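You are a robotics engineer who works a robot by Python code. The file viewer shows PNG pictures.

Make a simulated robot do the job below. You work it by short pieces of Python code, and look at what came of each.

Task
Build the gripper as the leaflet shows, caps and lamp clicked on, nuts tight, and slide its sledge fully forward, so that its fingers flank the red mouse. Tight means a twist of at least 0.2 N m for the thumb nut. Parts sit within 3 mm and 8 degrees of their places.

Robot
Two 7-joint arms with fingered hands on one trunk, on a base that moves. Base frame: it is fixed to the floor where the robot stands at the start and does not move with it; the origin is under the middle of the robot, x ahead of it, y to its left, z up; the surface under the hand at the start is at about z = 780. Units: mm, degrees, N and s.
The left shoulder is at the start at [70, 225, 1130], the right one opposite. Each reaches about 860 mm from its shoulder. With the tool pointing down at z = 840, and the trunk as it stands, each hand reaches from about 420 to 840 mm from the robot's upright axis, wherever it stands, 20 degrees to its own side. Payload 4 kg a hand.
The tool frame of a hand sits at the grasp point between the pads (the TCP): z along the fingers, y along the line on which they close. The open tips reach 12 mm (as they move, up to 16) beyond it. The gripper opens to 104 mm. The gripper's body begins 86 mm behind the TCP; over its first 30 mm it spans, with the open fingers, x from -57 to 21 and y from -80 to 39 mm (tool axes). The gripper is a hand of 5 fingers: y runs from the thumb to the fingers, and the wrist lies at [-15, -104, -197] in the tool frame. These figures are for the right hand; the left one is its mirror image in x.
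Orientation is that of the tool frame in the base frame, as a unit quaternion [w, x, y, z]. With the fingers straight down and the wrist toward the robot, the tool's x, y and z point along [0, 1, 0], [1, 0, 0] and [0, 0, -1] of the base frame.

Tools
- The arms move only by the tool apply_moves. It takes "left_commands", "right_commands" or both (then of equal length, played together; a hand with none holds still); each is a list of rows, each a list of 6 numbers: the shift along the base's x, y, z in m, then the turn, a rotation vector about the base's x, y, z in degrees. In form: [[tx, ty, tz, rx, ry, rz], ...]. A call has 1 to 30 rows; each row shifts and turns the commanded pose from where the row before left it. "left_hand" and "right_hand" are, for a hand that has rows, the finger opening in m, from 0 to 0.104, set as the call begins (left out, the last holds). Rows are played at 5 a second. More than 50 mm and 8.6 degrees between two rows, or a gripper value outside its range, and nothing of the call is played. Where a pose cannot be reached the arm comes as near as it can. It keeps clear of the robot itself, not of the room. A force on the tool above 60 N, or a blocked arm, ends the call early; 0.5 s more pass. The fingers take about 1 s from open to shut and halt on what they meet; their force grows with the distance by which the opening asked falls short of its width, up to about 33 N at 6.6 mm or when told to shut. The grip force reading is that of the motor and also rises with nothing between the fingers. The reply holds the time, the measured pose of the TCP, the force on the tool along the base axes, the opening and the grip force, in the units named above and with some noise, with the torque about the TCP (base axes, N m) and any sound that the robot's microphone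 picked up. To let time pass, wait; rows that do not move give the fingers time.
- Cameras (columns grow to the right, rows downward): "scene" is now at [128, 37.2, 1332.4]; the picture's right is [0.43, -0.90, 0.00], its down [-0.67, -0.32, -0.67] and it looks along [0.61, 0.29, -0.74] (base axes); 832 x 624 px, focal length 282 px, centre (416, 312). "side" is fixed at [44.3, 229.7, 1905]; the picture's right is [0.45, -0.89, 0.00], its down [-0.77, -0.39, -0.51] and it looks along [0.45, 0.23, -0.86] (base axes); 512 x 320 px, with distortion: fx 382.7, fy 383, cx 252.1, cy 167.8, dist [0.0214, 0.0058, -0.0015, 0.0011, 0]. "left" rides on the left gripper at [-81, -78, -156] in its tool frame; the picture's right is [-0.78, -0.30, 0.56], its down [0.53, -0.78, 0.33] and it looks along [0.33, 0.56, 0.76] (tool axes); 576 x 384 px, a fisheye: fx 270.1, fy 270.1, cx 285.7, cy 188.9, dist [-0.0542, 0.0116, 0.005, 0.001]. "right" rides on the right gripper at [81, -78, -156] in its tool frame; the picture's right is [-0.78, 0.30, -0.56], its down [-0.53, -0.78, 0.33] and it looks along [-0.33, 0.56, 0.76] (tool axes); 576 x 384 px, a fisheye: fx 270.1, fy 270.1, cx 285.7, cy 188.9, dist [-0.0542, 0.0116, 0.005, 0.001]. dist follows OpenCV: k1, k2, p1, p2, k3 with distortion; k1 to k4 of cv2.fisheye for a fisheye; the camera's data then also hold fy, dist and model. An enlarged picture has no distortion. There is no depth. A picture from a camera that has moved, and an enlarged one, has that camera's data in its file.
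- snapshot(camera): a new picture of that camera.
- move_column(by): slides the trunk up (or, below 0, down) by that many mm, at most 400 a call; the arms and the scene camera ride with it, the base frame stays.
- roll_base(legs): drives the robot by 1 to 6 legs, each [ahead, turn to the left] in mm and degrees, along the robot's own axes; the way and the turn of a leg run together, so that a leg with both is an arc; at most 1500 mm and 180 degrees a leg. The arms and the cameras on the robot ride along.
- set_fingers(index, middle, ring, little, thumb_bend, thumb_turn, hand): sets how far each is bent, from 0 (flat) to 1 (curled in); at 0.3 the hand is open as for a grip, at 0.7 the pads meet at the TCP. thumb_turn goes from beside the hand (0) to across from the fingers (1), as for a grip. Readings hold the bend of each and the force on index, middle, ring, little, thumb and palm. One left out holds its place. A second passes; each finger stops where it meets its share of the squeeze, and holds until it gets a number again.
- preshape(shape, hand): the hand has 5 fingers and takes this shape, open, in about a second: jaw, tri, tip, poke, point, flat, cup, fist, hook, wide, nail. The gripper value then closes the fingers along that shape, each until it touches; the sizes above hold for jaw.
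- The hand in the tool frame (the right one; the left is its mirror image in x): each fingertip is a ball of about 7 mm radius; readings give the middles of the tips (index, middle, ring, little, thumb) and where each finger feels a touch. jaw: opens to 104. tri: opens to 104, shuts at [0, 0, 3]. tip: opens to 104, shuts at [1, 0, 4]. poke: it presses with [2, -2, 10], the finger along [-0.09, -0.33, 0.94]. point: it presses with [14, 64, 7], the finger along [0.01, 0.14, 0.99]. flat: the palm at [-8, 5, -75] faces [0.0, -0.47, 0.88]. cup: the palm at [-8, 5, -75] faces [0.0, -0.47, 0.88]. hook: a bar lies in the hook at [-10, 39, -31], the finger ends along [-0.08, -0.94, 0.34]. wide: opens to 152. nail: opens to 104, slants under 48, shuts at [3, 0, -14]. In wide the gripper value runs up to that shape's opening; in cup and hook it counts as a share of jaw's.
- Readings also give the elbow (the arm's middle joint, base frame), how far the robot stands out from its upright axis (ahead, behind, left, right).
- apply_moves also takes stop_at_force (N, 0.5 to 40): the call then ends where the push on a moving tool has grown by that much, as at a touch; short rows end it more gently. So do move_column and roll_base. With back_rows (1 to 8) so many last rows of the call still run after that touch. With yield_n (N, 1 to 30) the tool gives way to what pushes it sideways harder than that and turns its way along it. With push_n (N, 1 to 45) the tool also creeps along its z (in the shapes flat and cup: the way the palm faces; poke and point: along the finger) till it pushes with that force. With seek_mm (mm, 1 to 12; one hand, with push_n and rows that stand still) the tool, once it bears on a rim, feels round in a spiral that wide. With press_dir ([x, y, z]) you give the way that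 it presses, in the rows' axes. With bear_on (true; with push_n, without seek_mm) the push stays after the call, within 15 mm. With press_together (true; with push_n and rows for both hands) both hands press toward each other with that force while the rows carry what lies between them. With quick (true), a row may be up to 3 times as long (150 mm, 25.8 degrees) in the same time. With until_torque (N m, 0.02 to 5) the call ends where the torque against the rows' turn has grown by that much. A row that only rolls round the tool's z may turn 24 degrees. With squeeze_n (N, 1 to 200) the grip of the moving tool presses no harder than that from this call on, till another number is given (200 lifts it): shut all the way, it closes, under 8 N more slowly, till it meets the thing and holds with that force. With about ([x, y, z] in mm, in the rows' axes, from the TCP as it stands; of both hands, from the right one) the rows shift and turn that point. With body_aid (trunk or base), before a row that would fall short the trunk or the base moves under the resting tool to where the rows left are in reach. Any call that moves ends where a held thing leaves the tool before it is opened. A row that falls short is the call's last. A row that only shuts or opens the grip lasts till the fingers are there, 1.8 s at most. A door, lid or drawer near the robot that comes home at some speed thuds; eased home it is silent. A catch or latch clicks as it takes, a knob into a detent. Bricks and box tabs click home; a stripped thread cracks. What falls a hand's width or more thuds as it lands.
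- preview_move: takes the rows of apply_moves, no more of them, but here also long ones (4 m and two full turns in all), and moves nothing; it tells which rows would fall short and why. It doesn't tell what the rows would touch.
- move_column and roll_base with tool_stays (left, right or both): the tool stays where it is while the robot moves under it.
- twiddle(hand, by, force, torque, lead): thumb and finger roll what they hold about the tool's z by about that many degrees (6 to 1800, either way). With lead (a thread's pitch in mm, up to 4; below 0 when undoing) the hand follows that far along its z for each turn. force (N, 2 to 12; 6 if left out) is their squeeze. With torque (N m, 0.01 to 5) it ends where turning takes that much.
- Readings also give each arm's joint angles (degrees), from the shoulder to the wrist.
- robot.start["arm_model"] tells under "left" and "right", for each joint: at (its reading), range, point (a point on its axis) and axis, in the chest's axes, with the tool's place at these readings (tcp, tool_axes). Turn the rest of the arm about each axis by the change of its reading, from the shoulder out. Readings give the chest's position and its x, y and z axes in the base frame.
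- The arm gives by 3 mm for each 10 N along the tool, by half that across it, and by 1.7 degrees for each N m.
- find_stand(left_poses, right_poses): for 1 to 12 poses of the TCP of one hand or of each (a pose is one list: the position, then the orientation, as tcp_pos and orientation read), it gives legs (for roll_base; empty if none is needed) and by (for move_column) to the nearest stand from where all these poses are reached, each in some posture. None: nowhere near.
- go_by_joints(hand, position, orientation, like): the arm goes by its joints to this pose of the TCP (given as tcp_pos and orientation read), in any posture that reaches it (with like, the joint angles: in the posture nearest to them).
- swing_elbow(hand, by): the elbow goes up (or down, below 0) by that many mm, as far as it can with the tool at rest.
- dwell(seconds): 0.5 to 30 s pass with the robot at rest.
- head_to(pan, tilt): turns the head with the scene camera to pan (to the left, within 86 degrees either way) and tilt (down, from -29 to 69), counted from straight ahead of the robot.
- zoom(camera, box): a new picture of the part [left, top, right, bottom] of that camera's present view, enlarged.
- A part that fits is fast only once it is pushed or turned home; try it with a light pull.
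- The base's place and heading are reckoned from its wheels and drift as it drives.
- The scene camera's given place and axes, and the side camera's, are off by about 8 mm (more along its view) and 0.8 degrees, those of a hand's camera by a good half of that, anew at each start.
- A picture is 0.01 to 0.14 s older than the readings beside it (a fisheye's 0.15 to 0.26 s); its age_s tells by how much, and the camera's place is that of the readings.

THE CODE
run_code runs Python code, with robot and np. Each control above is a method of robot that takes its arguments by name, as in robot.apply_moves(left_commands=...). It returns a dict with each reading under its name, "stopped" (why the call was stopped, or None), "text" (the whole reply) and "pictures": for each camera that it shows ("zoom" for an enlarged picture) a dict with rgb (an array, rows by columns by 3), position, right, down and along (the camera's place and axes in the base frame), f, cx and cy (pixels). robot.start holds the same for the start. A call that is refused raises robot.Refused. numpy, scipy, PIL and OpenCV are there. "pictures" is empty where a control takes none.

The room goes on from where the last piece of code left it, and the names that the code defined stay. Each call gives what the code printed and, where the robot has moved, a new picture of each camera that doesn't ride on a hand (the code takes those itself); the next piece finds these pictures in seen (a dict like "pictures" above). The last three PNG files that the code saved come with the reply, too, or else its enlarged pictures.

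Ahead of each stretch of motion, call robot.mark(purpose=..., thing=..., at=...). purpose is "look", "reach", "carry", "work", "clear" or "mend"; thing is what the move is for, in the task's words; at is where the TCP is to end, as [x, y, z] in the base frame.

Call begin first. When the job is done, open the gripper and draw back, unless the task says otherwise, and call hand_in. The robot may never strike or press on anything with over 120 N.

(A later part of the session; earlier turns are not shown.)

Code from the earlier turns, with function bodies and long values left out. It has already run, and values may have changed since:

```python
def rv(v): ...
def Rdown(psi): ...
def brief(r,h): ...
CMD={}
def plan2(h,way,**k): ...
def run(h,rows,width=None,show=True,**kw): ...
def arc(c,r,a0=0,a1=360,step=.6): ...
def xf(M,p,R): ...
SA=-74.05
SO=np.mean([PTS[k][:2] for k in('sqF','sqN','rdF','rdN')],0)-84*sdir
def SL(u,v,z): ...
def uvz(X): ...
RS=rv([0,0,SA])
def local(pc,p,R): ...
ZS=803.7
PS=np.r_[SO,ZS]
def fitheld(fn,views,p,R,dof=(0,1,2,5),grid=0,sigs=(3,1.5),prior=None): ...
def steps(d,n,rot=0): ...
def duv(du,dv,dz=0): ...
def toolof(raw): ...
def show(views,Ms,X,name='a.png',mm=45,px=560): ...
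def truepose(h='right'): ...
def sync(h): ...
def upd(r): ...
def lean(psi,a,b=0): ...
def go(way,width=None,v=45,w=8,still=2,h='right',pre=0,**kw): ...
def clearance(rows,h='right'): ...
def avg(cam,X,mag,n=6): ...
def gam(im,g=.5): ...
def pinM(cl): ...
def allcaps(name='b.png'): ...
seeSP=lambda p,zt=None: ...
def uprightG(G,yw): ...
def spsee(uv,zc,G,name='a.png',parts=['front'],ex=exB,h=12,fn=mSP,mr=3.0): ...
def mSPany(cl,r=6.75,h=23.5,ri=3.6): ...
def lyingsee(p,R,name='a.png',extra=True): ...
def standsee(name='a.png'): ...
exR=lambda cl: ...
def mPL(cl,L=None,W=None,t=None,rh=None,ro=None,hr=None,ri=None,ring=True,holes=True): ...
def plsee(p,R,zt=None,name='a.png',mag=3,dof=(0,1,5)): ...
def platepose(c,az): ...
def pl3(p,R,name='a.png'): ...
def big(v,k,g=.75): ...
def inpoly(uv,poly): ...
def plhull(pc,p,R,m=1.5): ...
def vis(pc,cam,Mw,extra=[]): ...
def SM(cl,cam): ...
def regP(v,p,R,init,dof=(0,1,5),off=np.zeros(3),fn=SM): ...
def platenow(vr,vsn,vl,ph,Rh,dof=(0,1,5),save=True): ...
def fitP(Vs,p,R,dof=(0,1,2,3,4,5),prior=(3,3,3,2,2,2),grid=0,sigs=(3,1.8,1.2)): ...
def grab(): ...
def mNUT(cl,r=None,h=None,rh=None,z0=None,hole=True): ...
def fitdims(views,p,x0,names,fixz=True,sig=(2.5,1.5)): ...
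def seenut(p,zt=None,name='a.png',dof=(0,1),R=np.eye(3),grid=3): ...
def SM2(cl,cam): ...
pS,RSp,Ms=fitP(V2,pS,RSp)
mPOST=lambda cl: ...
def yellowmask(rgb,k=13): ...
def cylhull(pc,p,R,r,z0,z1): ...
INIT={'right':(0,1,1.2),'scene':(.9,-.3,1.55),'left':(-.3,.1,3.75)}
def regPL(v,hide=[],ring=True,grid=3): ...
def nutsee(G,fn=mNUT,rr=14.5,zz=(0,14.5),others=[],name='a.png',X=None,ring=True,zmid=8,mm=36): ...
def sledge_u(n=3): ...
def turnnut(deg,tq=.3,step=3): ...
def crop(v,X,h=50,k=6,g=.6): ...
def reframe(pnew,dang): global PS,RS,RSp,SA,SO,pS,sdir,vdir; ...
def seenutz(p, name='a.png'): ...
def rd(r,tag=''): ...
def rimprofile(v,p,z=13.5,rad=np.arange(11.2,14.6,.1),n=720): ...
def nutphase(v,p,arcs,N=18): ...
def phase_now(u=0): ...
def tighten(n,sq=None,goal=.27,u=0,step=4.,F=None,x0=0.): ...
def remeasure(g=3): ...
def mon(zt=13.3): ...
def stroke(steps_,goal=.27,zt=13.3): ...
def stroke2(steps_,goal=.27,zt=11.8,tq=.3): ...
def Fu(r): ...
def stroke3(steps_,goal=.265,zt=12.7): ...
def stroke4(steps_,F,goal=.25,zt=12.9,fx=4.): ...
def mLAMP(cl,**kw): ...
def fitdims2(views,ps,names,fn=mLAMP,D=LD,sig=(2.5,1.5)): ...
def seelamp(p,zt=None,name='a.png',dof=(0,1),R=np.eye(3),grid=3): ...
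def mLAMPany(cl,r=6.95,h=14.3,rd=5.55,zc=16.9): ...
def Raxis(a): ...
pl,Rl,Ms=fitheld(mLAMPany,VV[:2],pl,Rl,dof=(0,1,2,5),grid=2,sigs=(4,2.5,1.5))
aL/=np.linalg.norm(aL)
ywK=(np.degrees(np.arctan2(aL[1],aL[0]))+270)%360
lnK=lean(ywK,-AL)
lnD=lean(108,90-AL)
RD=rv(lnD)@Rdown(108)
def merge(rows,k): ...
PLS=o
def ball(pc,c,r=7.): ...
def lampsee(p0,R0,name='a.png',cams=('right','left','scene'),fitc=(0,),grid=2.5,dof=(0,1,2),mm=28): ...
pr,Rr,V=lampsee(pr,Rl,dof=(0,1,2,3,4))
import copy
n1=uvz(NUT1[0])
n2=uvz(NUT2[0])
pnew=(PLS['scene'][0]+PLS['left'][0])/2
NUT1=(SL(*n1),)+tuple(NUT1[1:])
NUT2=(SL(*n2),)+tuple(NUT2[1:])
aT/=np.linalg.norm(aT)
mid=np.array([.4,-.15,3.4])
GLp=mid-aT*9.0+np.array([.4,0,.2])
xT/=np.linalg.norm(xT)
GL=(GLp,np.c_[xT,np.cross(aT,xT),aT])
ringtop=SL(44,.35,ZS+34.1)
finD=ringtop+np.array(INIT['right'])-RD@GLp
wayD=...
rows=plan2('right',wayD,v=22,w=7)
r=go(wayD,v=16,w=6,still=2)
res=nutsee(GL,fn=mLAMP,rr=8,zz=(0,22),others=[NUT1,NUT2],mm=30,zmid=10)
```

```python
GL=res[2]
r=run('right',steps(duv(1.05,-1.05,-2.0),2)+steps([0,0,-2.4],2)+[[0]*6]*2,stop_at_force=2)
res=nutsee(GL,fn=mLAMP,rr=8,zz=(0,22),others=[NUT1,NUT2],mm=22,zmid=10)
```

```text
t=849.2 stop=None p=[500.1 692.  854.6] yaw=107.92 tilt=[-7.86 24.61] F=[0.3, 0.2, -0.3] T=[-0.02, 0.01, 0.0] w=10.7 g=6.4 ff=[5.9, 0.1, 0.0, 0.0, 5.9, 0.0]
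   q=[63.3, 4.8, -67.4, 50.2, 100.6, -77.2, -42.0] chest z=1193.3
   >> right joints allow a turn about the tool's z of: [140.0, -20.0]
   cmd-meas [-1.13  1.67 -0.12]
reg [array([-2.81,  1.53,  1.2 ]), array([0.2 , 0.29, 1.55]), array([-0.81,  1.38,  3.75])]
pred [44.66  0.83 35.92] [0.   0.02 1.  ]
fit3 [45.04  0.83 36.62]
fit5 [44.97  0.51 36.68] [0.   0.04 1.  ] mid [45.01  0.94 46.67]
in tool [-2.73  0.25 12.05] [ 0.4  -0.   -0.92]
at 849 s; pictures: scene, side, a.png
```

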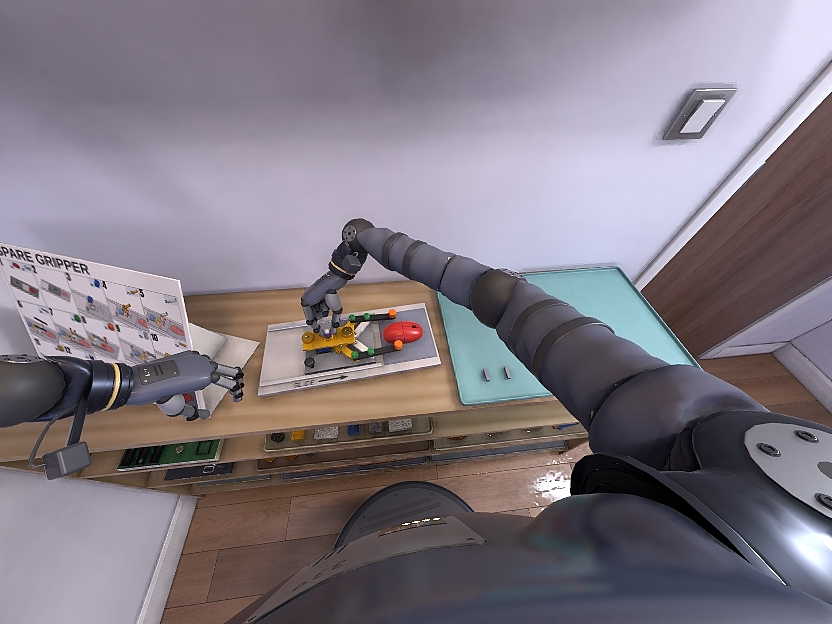

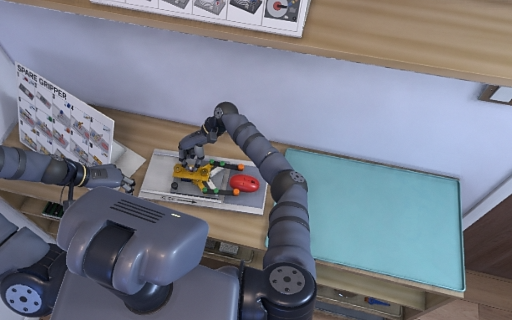

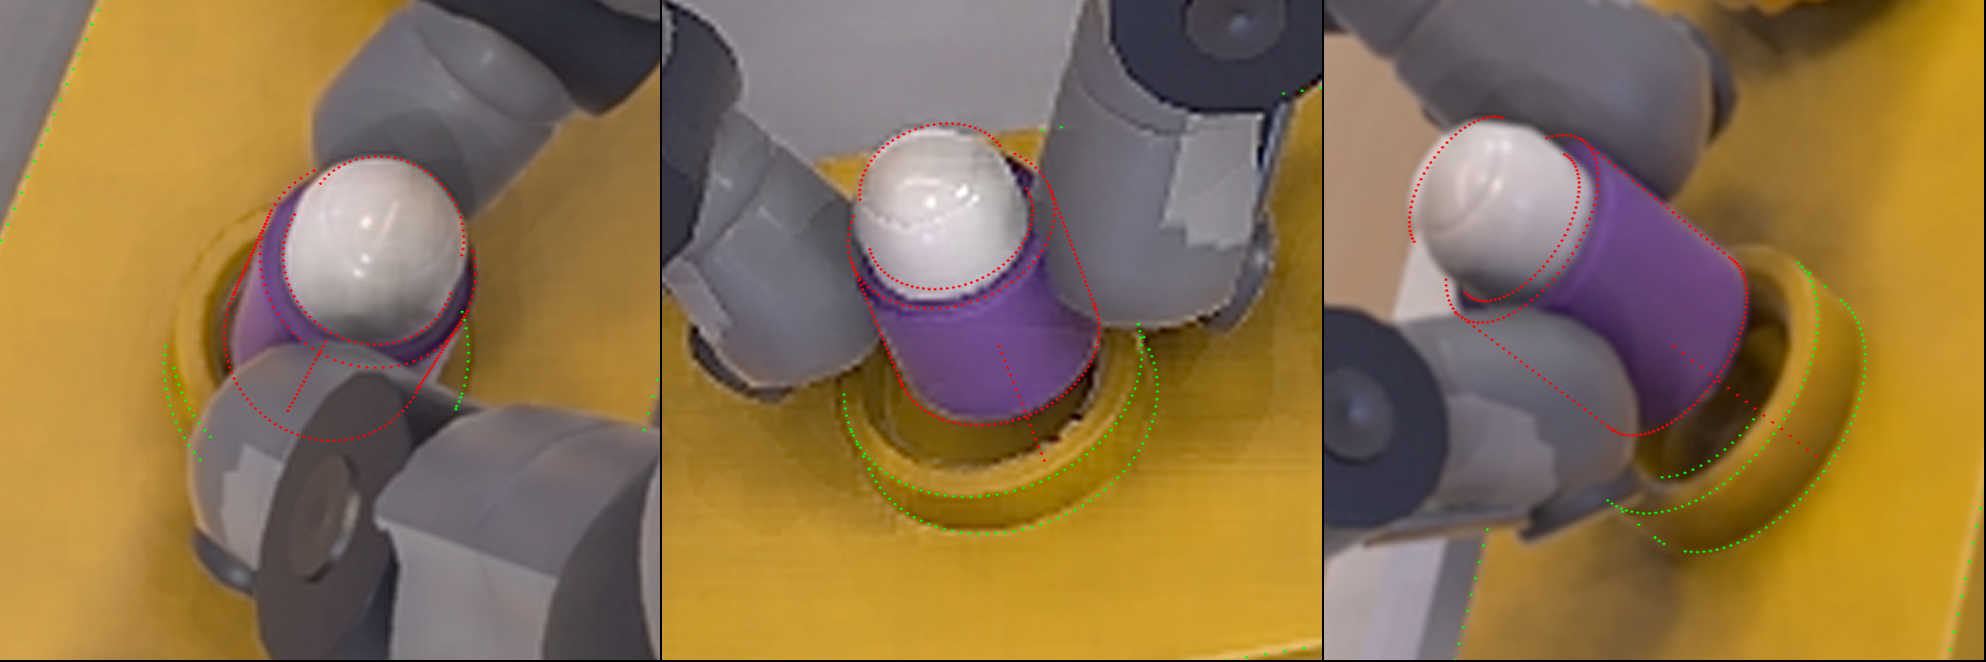

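```python
GL=res[2]
r=run('right',steps(duv(-0.55,-0.2,-1.5),2)+[[0]*6]*2,stop_at_force=2)
def mRING(cl):
    az=np.degrees(np.arctan2(cl[1],cl[0]))
    return np.vstack([arc([0,0,5.0],10.15,az-125,az+125,.4),arc([0,0,5.0],7.55,az-80,az+80,.4),arc([0,0,0.],10.25,az-80,az+80,.4)])
def ringsee(G,name='a.png',p0=None,mm=20):
    tq,tR=truepose()
    if p0 is None: p=tq+tR@G[0]-np.array([-2,2,1.2]); R=tR@G[1]
    else: p=p0; R=np.eye(3)
    X=SL(44,.35,ZS+38)
    raws=[avg('right',X,3.5,4),avg('scene',X,6,4),avg('left',X,6,4)]
    vs=[regPL(v,hide=[(p,R,9,0,22),NUT1,NUT2],ring=True) for v in raws]; print('reg',[np.round(v[3],2) for v in vs])
    if p0 is None:
        tq,tR=toolof(vs[0][1]); p=tq+tR@G[0]-vs[0][3]
    p,R,Ms=fitheld(mLAMPany,vs,p,R,dof=(0,1,2),grid=1.5,sigs=(2.5,1.5),prior=(3,3,3)); print('fit3',uvz(p)-[0,0,ZS])
    p2,R2,Ms=fitheld(mLAMPany,vs,p,R,dof=(0,1,2,3,4),sigs=(1.5,1.1),prior=(3,3,3,5,5)); print('fit5',uvz(p2)-[0,0,ZS],RS.T@R2[:,2],'mid',uvz(p2+R2[:,2]*10)-[0,0,ZS])
    tq,tR=toolof(vs[0][1]); Gn=(tR.T@(p2+vs[0][3]-tq),tR.T@R2); print('in tool',Gn[0],Gn[1][:,2])
    vv=[(v[0],dict(v[1],rgb=gam(v[1]['rgb'],.7)),xf(mRING(local(v[0],pS,RSp)),pS,RSp)) for v in vs]
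    show(vv,Ms,p2+[0,0,3],mm=mm,px=660,name=name); return uvz(p2)-[0,0,ZS],R2,Gn,vs
res=ringsee(GL)
```

```text
t=850.2 stop=None p=[500.9 693.2 853.5] yaw=107.92 tilt=[-7.86 24.61] F=[-0.9, 0.6, -0.3] T=[-0.04, 0.01, 0.01] w=10.7 g=6.1 ff=[5.9, 0.0, 0.0, 0.0, 5.8, 0.0]
   q=[63.2, 4.7, -67.4, 49.9, 100.6, -77.2, -42.3] chest z=1193.3
   >> right joints allow a turn about the tool's z of: [140.0, -20.0]
   cmd-meas [-2.29  0.93 -0.52]
reg [array([-1.07,  1.13,  1.2 ]), array([0.19, 0.28, 1.55]), array([-0.93,  1.45,  3.75])]
fit3 [44.91  0.65 34.97]
fit5 [45.35  0.33 34.94] [-0.04  0.07  1.  ] mid [44.98  1.02 44.91]
in tool [-2.8   0.   13.07] [ 0.37  0.04 -0.93]
at 850 s; pictures: scene, side, a.png
```

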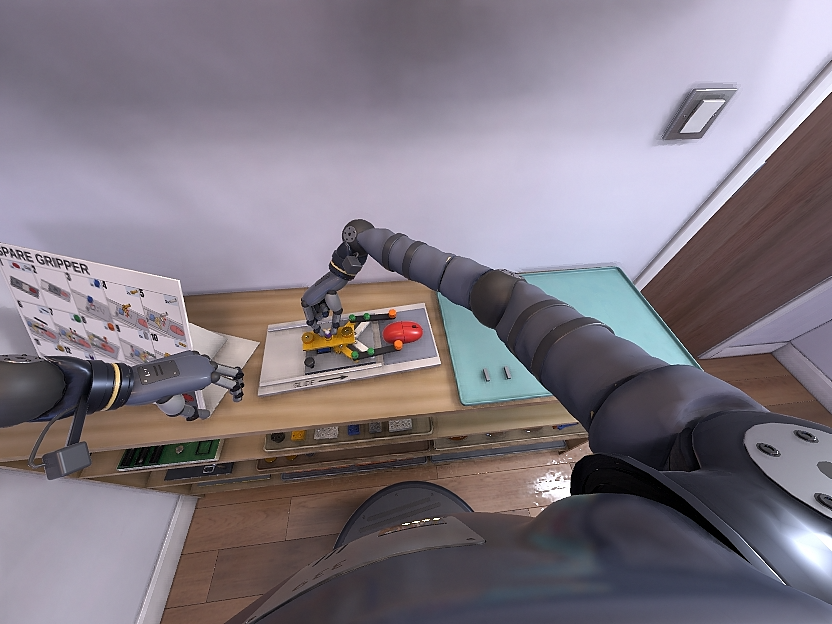

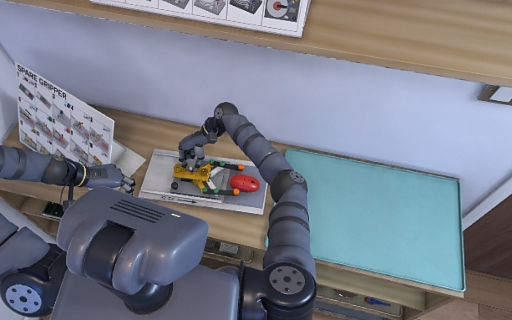

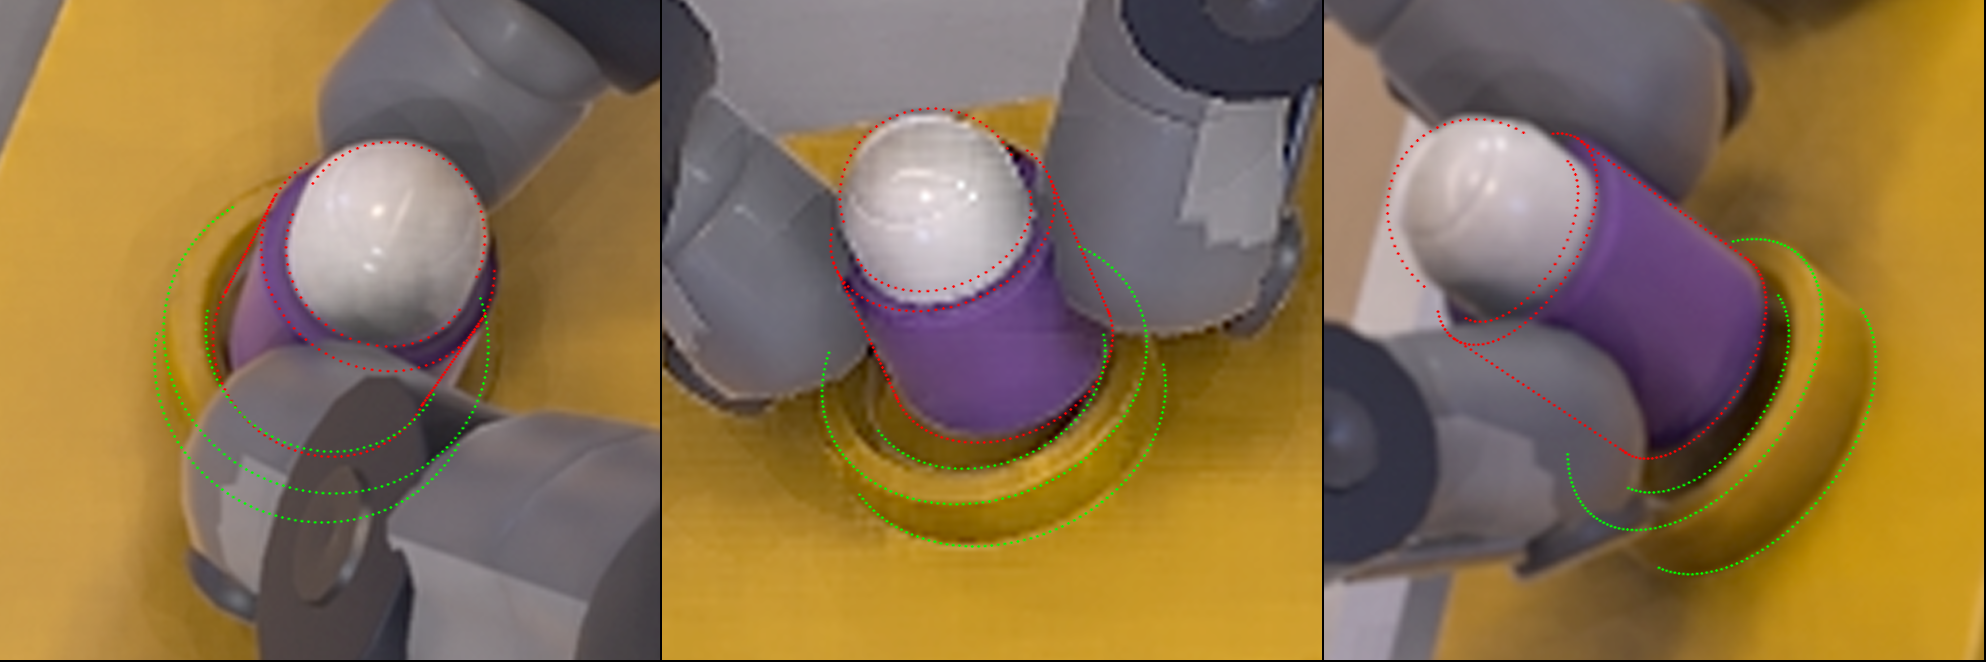

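```python
GL=(GL[0],GL[1])
r=run('right',steps(duv(-0.8,-0.3,-0.3),2)+[[0]*6]*1+steps([0,0,-4.2],8)+[[0]*6]*2,stop_at_force=2.2)
print(r['right_fingertips'])
res=nutsee(GL,fn=mLAMP,rr=8,zz=(0,22),others=[NUT1,NUT2],mm=22,zmid=10)
```

```text
t=853.1 stop=None p=[499.4 693.9 849. ] yaw=107.92 tilt=[-7.84 24.5 ] F=[0.2, 1.1, 0.6] T=[0.0, -0.01, -0.01] w=9.5 g=6.1 ff=[3.2, 0.1, 0.0, 0.0, 1.9, 0.0]
   q=[62.9, 4.4, -67.4, 49.6, 100.3, -76.9, -42.5] chest z=1193.3
   >> right joints allow a turn about the tool's z of: [140.0, -20.0]
   cmd-meas [-1.33  0.89 -0.52]
[[1.3, 10.2, 4.2], [-8.1, -1.3, -59.2], [-25.1, -3.4, -66.1], [-37.5, -4.9, -70.9], [-0.1, -8.6, 2.5]]
reg [array([-3.44,  2.32,  1.2 ]), array([0.14, 0.14, 1.55]), array([-0.87,  1.31,  3.75])]
pred [44.14  0.52 32.1 ] [0.   0.04 1.  ]
fit3 [43.03  0.74 31.7 ]
fit5 [43.7  -0.09 31.76] [-0.04  0.11  0.99] mid [43.3   1.01 41.69]
in tool [-2.33  0.69 12.63] [ 0.33  0.04 -0.94]
at 853 s; pictures: scene, side, a.png
```

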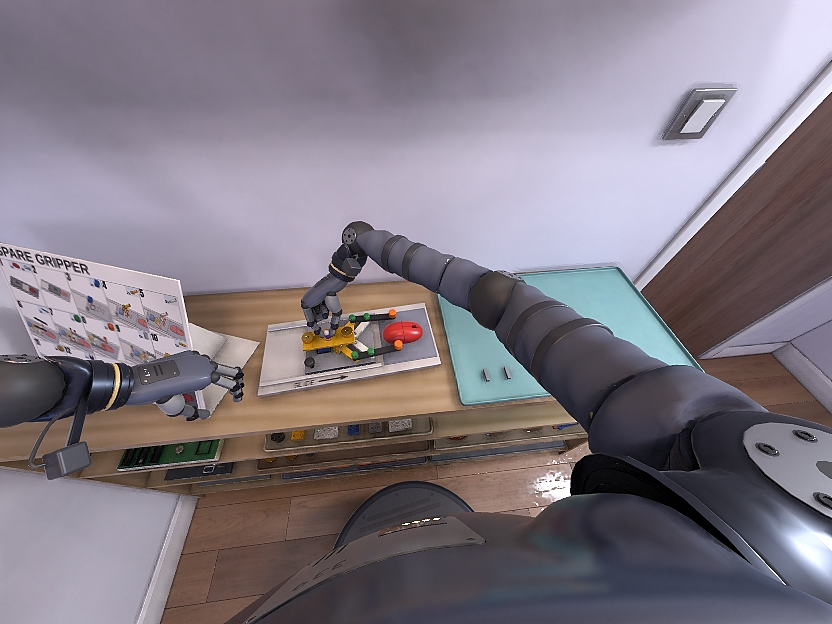

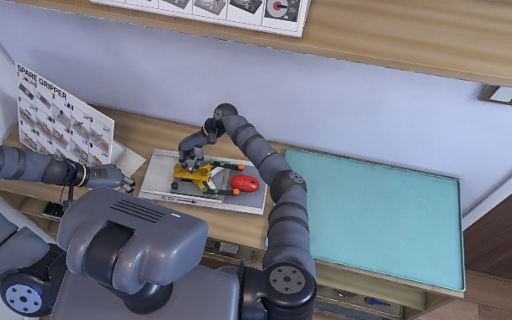

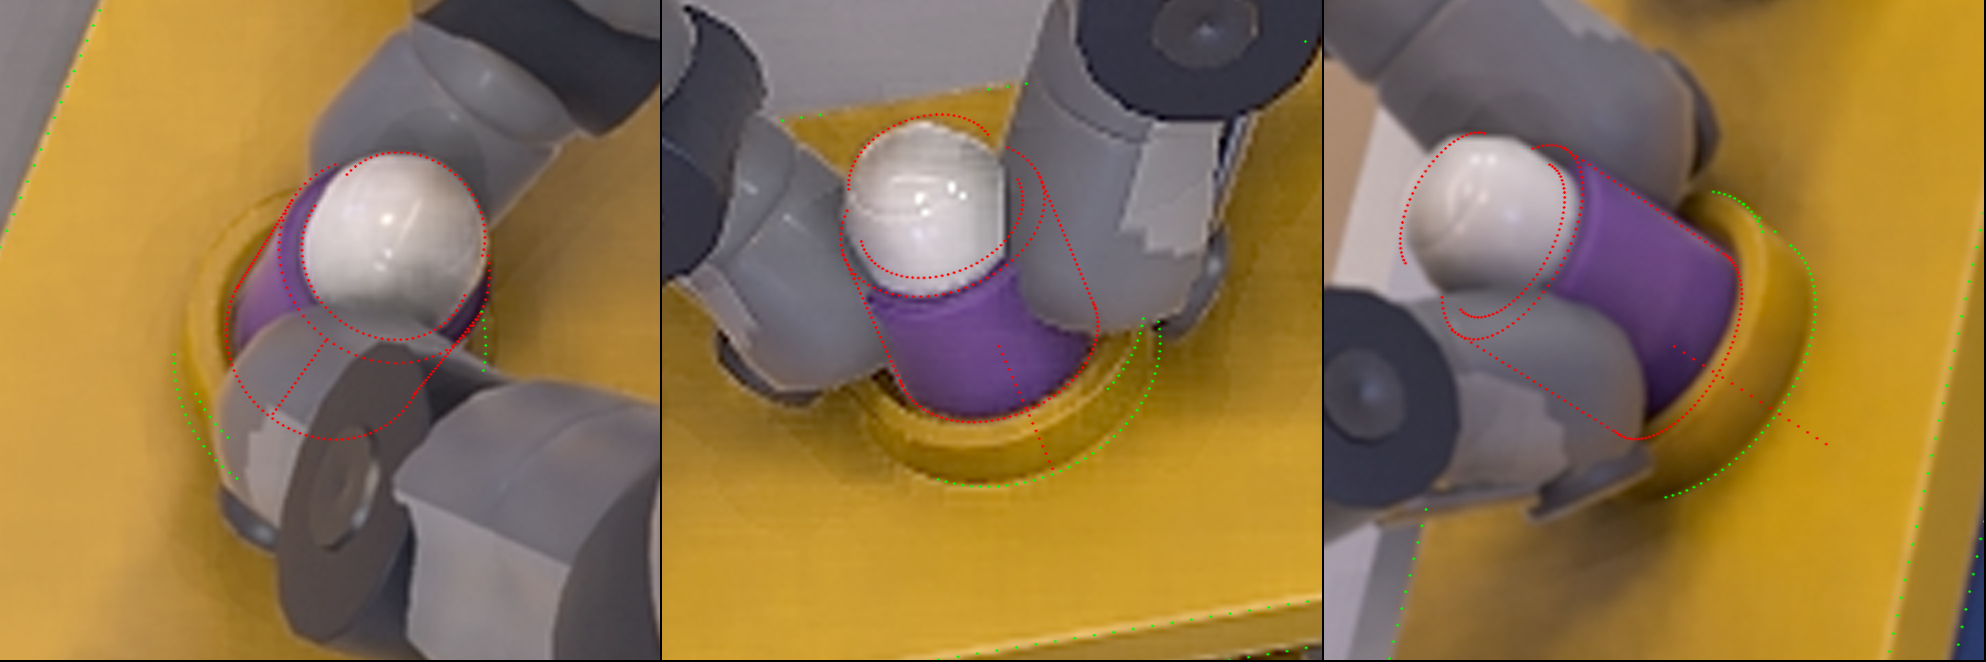

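```python
r=run('right',[[0]*6]*4,width=22)
print(r['right_fingertips'])
res2=ringsee(GL,p0=SL(44,.35,ZS+31))
```

```text
t=854.7 stop=None p=[499.7 694.5 848.2] yaw=107.92 tilt=[-7.86 24.61] F=[-0.5, 0.0, 0.1] T=[-0.02, 0.0, 0.0] w=20.7 g=0.1 ff=[0.0, 0.0, 0.0, 0.0, 0.0, 0.2]
   q=[62.8, 4.4, -67.4, 49.6, 100.3, -76.9, -42.6] chest z=1193.3
   >> right joints allow a turn about the tool's z of: [140.0, -20.0]
   cmd-meas [-1.63  0.29  0.28]
[[0.1, 17.5, 3.5], [-9.1, -4.3, -47.0], [-25.4, -7.3, -54.9], [-35.8, -7.9, -61.6], [-0.1, -19.1, 2.5]]
reg [array([-1.3 ,  1.23,  1.2 ]), array([0.16, 0.22, 1.55]), array([-0.72,  1.22,  3.75])]
fit3 [43.52  0.42 31.3 ]
fit5 [43.56  0.21 31.28] [-0.01  0.02  1.  ] mid [43.5   0.38 41.27]
in tool [-3.16  0.38 11.52] [ 0.42  0.01 -0.91]
at 855 s; pictures: scene, side, a.png
```

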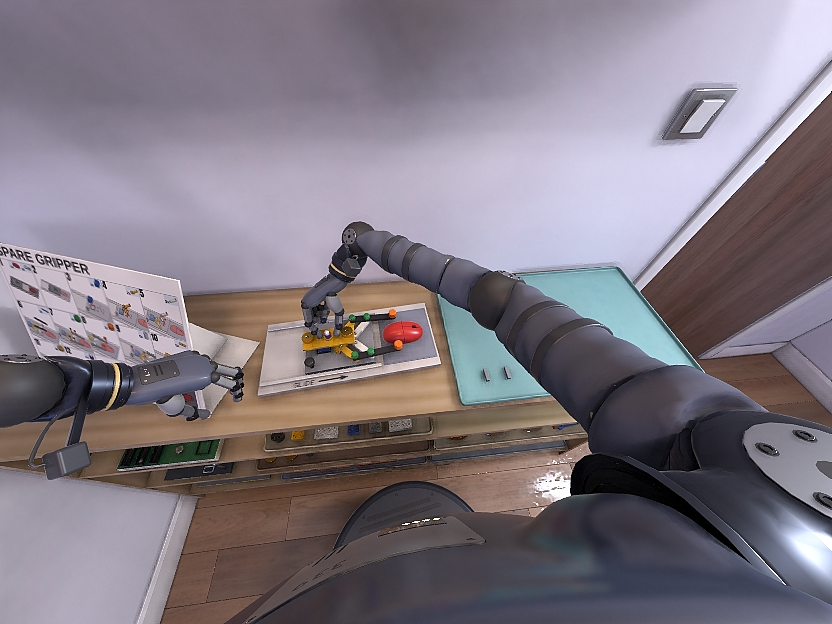

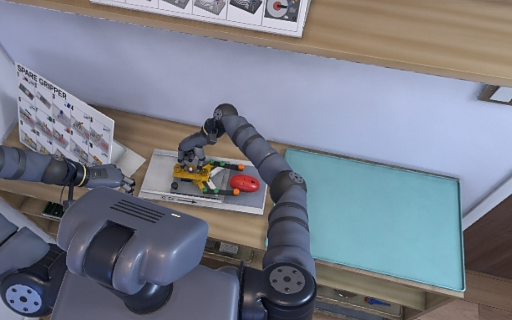

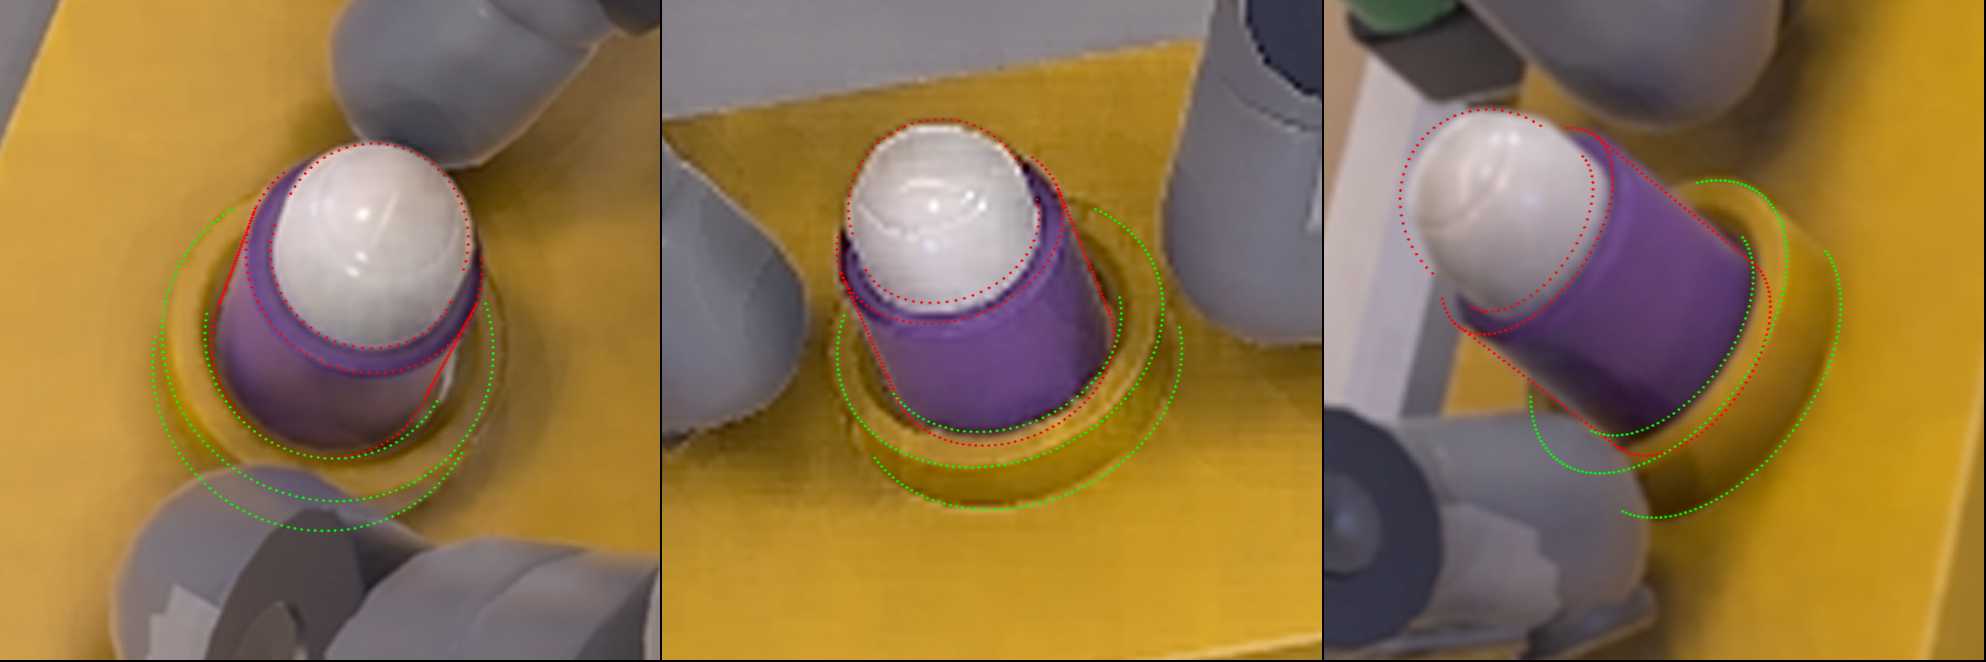

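```python
fP=np.array([-.09,-.33,.94]); fP/=np.linalg.norm(fP); BP=np.array([2,-2,10.])-7*fP
def pokeR(y,frac=1.):
    d=Rdown(y)@fP; ax=np.cross(d,[0,0,-1.]); an=np.degrees(np.arcsin(np.linalg.norm(ax)))*frac; t=ax/np.linalg.norm(ax)*an; return rv(t)@Rdown(y),t
RP,tP=pokeR(106); print(RP@fP,tP,lnD)
regR=np.array([-1.6,1.6,1.2])
top=SL(43.7,.35,ZS+53.5)
hov=top+regR+[0,0,7+17]-RP@BP
sync('right'); c0=CMD['right'][0].copy()
way=[(c0+[0,0,22],108,lnD),(c0+[0,0,36],107,(lnD+tP)/2),(hov,106,tP)]
rows=plan2('right',way,v=15,w=7); print(hov,c0,len(rows),clearance(rows)); print(robot.preview_move(right_commands=rows+steps([0,0,-28],2))['text'])
```

```text
[ 0. -0. -1.] [17.09 10.37  0.  ] [-8.03 24.73  0.  ]
[498.95 693.61 885.28] [498.09 694.14 847.92] 7 59.02460118355964
every row is in reach
right fingertips at the last pose, as now bent (base frame): [[495.0, 711.0, 860.0], [518.0, 679.0, 900.0], [536.0, 678.0, 905.0], [548.0, 679.0, 910.0], [505.0, 677.0, 849.0]]
at 855 s; pictures: scene, side
```

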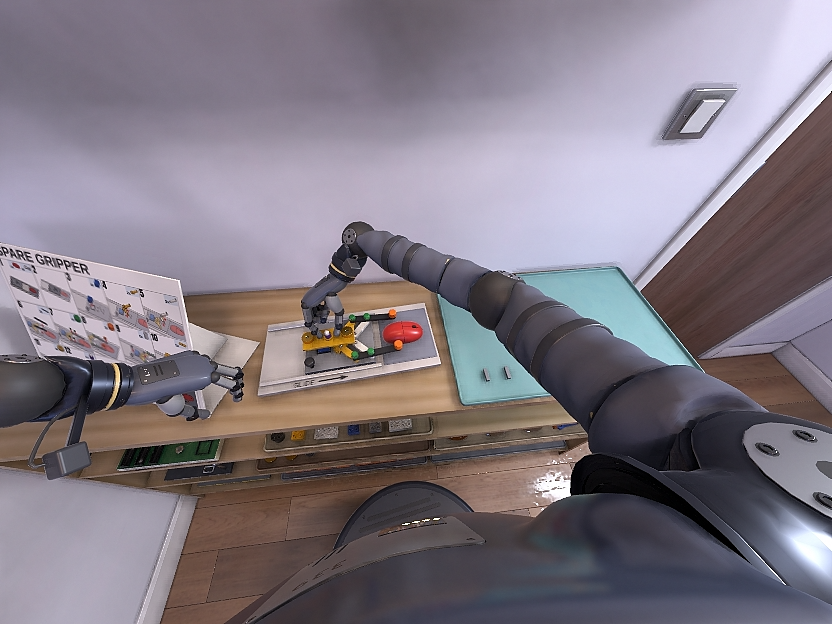

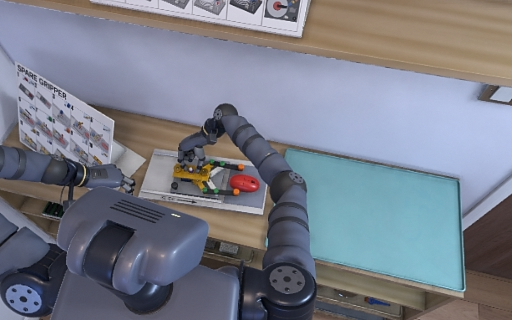

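```python
robot.mark(purpose='reach',thing='lamp',at=[float(x) for x in hov-[0,0,17]])
way=[(c0+[0,0,22],108,lnD),(c0+[0,0,36],107,(lnD+tP)/2),(hov+[0,0,6],106,tP)]
r=go(way,v=14,w=6,still=1)
r=upd(robot.preshape(shape='poke',hand='right')); brief(r,'right'); print(r['right_fingertips'],r['right_bend'])
def mBALL(cl,rad=6.7,a0=-100,a1=100):
    d=cl/np.linalg.norm(cl); a=np.cross(d,[0,0,1.]); a/=np.linalg.norm(a); b=np.cross(d,a); b*= -np.sign(b[2]); t=np.radians(np.arange(a0,a1+1,4.))
    return np.c_[rad*(np.cos(t)[:,None]*b+np.sin(t)[:,None]*a),-np.sin(t)[:,None]*b+np.cos(t)[:,None]*a]
def pokesee(zl=31.3,name='a.png',mm=30,fit=True):
    X=SL(44,.35,ZS+48)
    raws=[avg('right',X,3,4),avg('scene',X,6,4),avg('left',X,6,4)]
    tq,tR=toolof(raws[0][1]); tp=np.array(r['right_fingertips']); b=tq+tR@tp[0]-regR; p=SL(43.7,.35,ZS+zl); R=np.eye(3)
    vs=[regPL(v,hide=[(p,R,8,0,22),NUT1,NUT2,(b,R,10,-8,50)],ring=True) for v in raws]; print('reg',[np.round(v[3],2) for v in vs])
    b=tq+tR@tp[0]-vs[0][3]; print('ball pred',uvz(b)-[0,0,ZS],tp[0])
    fn=lambda cl:(lambda M:M[M[:,2]>5])(mLAMPany(cl))
    p,R,Ms=fitheld(fn,vs,p,R,dof=(0,1,2),grid=1.5,sigs=(2.5,1.5),prior=(3,3,3)); print('lamp',uvz(p)-[0,0,ZS])
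    b2,_,Mb=fitheld(mBALL,vs,b,np.eye(3),dof=(0,1,2),grid=2 if fit else 0,sigs=(2.5,1.5),prior=(3,3,3)); print('ball fit',uvz(b2)-[0,0,ZS])
    vv=[(v[0],dict(v[1],rgb=gam(v[1]['rgb'],.7)),v[2]) for v in vs]
    show(vv,[np.vstack([a_,b_]) for a_,b_ in zip(Ms,Mb)],(p+[0,0,10]+b2)/2,mm=mm,px=660,name=name); return uvz(p)-[0,0,ZS],uvz(b2)-[0,0,ZS],vs
ps=pokesee(mm=45)
```

```text
rows 9 wall 59
t=857.0 stop=None p=[499.9 692.9 892.4] yaw=104.96 tilt=[17.15 10.15] F=[-0.2, -0.2, 0.5] T=[-0.01, 0.02, -0.01] w=20.8 g=0.0 ff=[0.1, 0.1, 0.0, 0.0, 0.1, 0.0]
   q=[54.1, 21.5, -62.5, 83.3, 93.5, -53.0, -41.0] chest z=1192.9
   >> right joints allow a turn about the tool's z of: [200.0, -130.0]
   cmd-meas [-0.95  0.71 -1.12]
t=858.6 stop=None p=[499.9 692.6 892.4] yaw=104.94 tilt=[17.13 10.26] F=[0.4, 0.0, 0.2] T=[0.02, -0.02, 0.0] w=0.0 g=0.0 ff=[0.0, 0.1, 0.0, 0.1, 0.0, 0.1]
   q=[54.1, 21.5, -62.5, 83.3, 93.5, -53.0, -40.9] chest z=1192.9
[[0.9, 11.9, 6.5], [-8.3, -2.4, -42.6], [-25.5, -7.2, -52.9], [-39.4, -8.3, -56.7], [36.1, 39.0, -30.2]] [0.62, 0.9, 0.94, 0.93, 0.0, 0.09]
reg [array([-2.04,  0.66,  1.2 ]), array([-0.04,  0.68,  1.55]), array([-0.65,  1.15,  3.75])]
ball pred [30.96  2.35 84.4 ] [ 0.9 11.9  6.5]
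lamp [43.72  0.26 31.48]
ball fit [30.41  4.68 83.7 ]
at 859 s; pictures: scene, side, a.png
```

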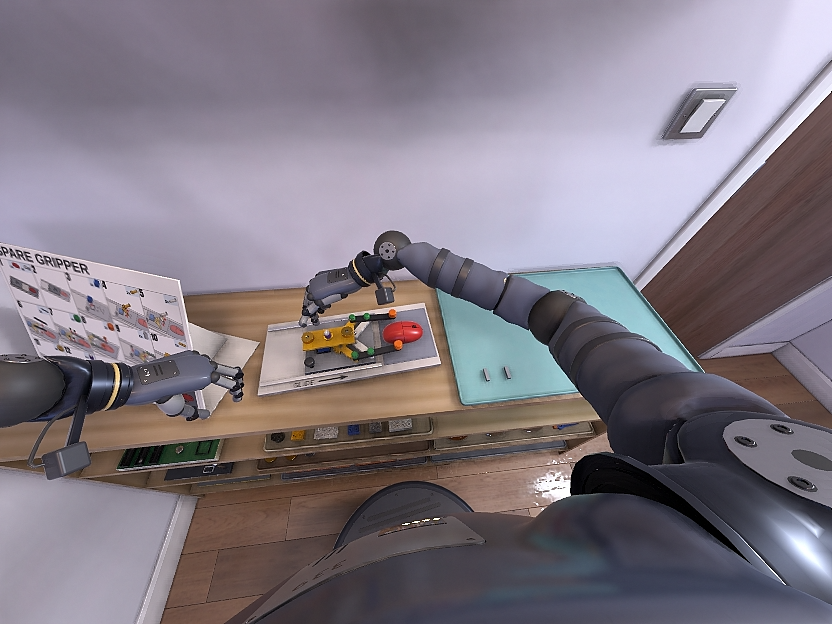

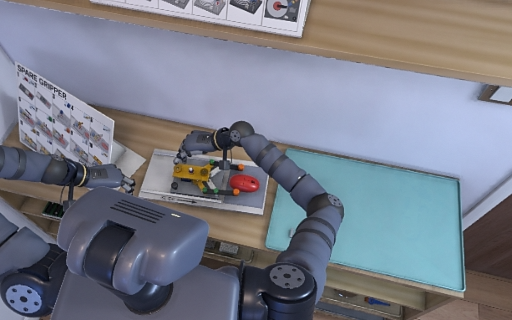

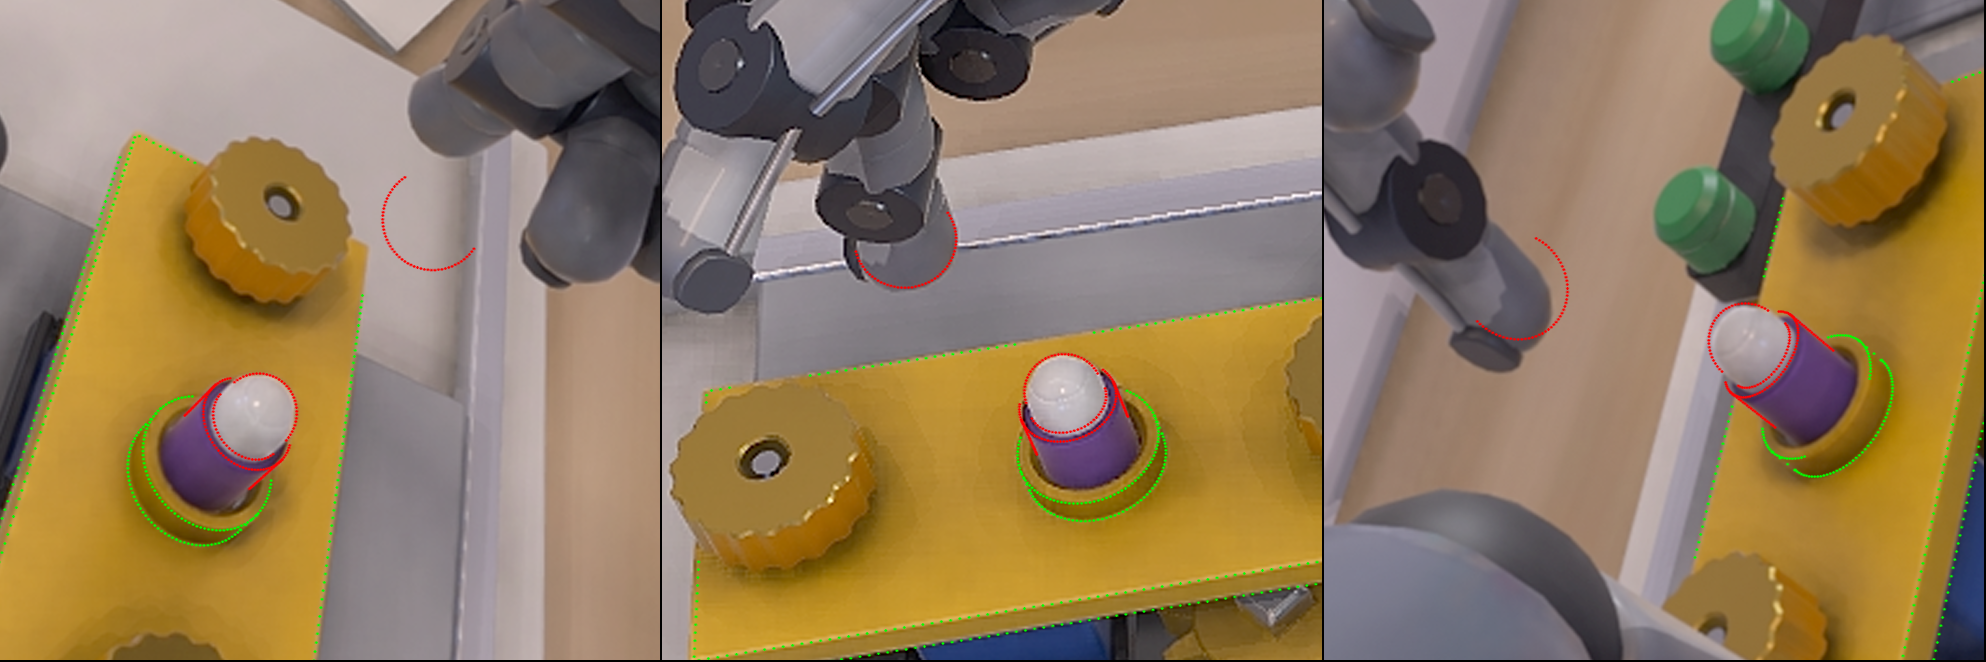

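```python
s=robot.snapshot(camera='right'); print(s['text'][:1500]); print([k for k in s.keys()])
if 'right_fingertips' in s: r=s
ps=pokesee(mm=60)
```

```text
taken
['stopped', 'text', 'taken', 'pictures']
reg [array([-2.04,  0.66,  1.2 ]), array([-0.04,  0.68,  1.55]), array([-0.65,  1.15,  3.75])]
ball pred [30.96  2.34 84.4 ] [ 0.9 11.9  6.5]
lamp [43.72  0.26 31.48]
ball fit [30.41  4.64 83.74]
at 859 s; pictures: a.png
```

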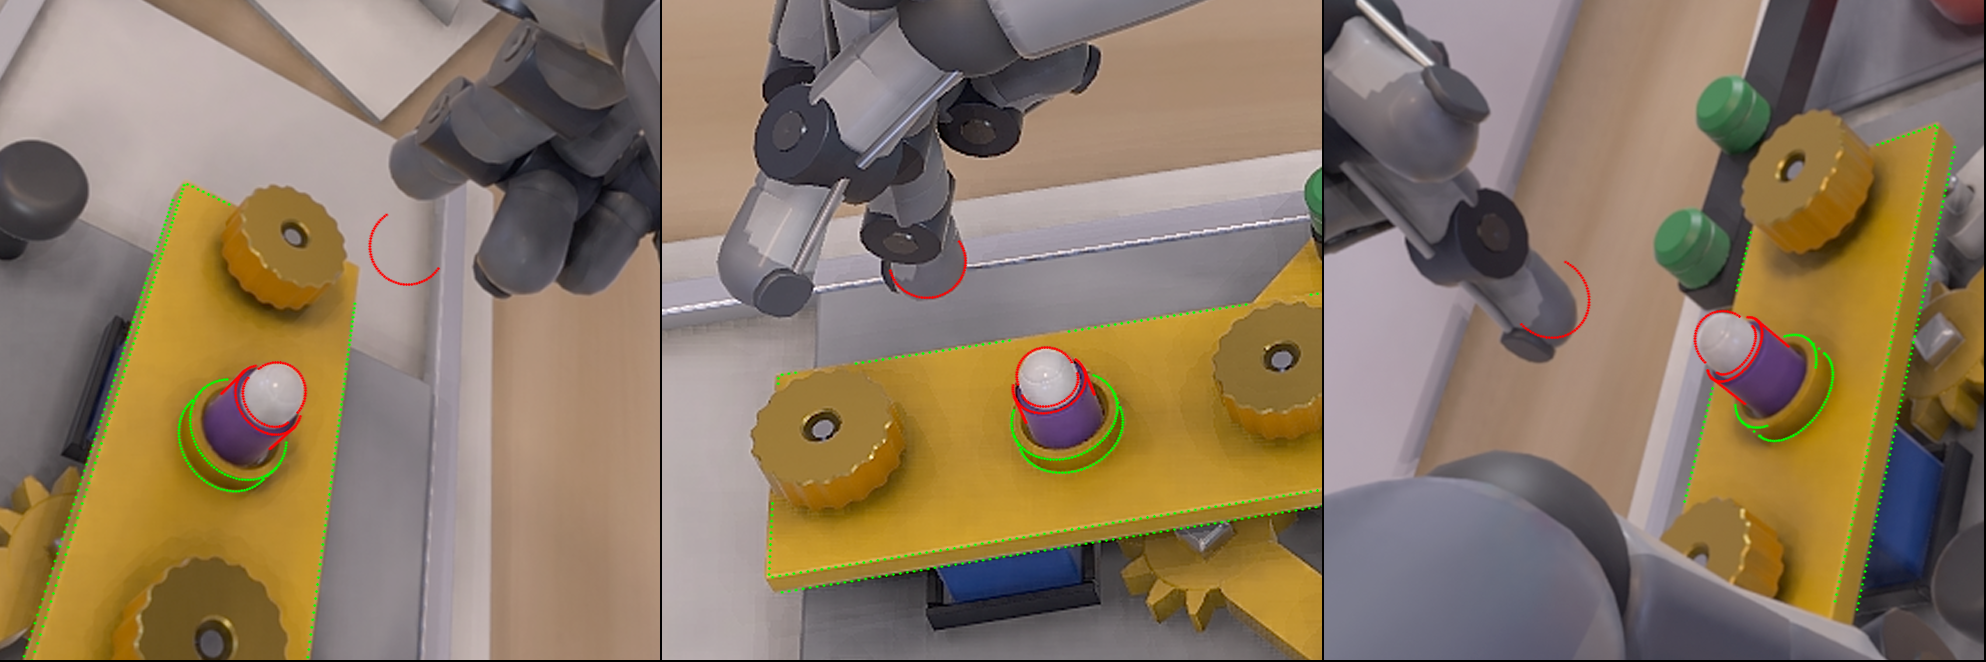

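```python
r=upd(robot.dwell(seconds=1.0)); brief(r,'right'); print(r['right_fingertips'],r['right_bend'],r['right_shape'])
ps=pokesee(mm=60)
```

```text
t=859.6 stop=None p=[499.9 692.7 892.3] yaw=104.94 tilt=[17.13 10.26] F=[1.2, -0.3, -0.4] T=[-0.01, -0.03, -0.02] w=0.0 g=0.0 ff=[0.0, 0.0, 0.0, 0.0, 0.1, 0.0]
   q=[54.1, 21.5, -62.5, 83.3, 93.5, -53.0, -41.0] chest z=1192.9
[[5.2, -13.8, -3.9], [-9.4, -4.0, -47.1], [-24.9, -6.8, -56.3], [-37.4, -9.6, -62.1], [15.9, 8.4, -39.0]] [0.76, 0.93, 0.95, 0.96, 1.0, 0.87] poke
reg [array([-2.15,  0.75,  1.2 ]), array([-0.01,  0.77,  1.55]), array([-0.68,  1.29,  3.75])]
ball pred [58.54 -2.4  86.08] [  5.2 -13.8  -3.9]
lamp [43.76  0.21 31.29]
ball fit [56.13 -2.38 86.4 ]
at 860 s; pictures: scene, side, a.png
```

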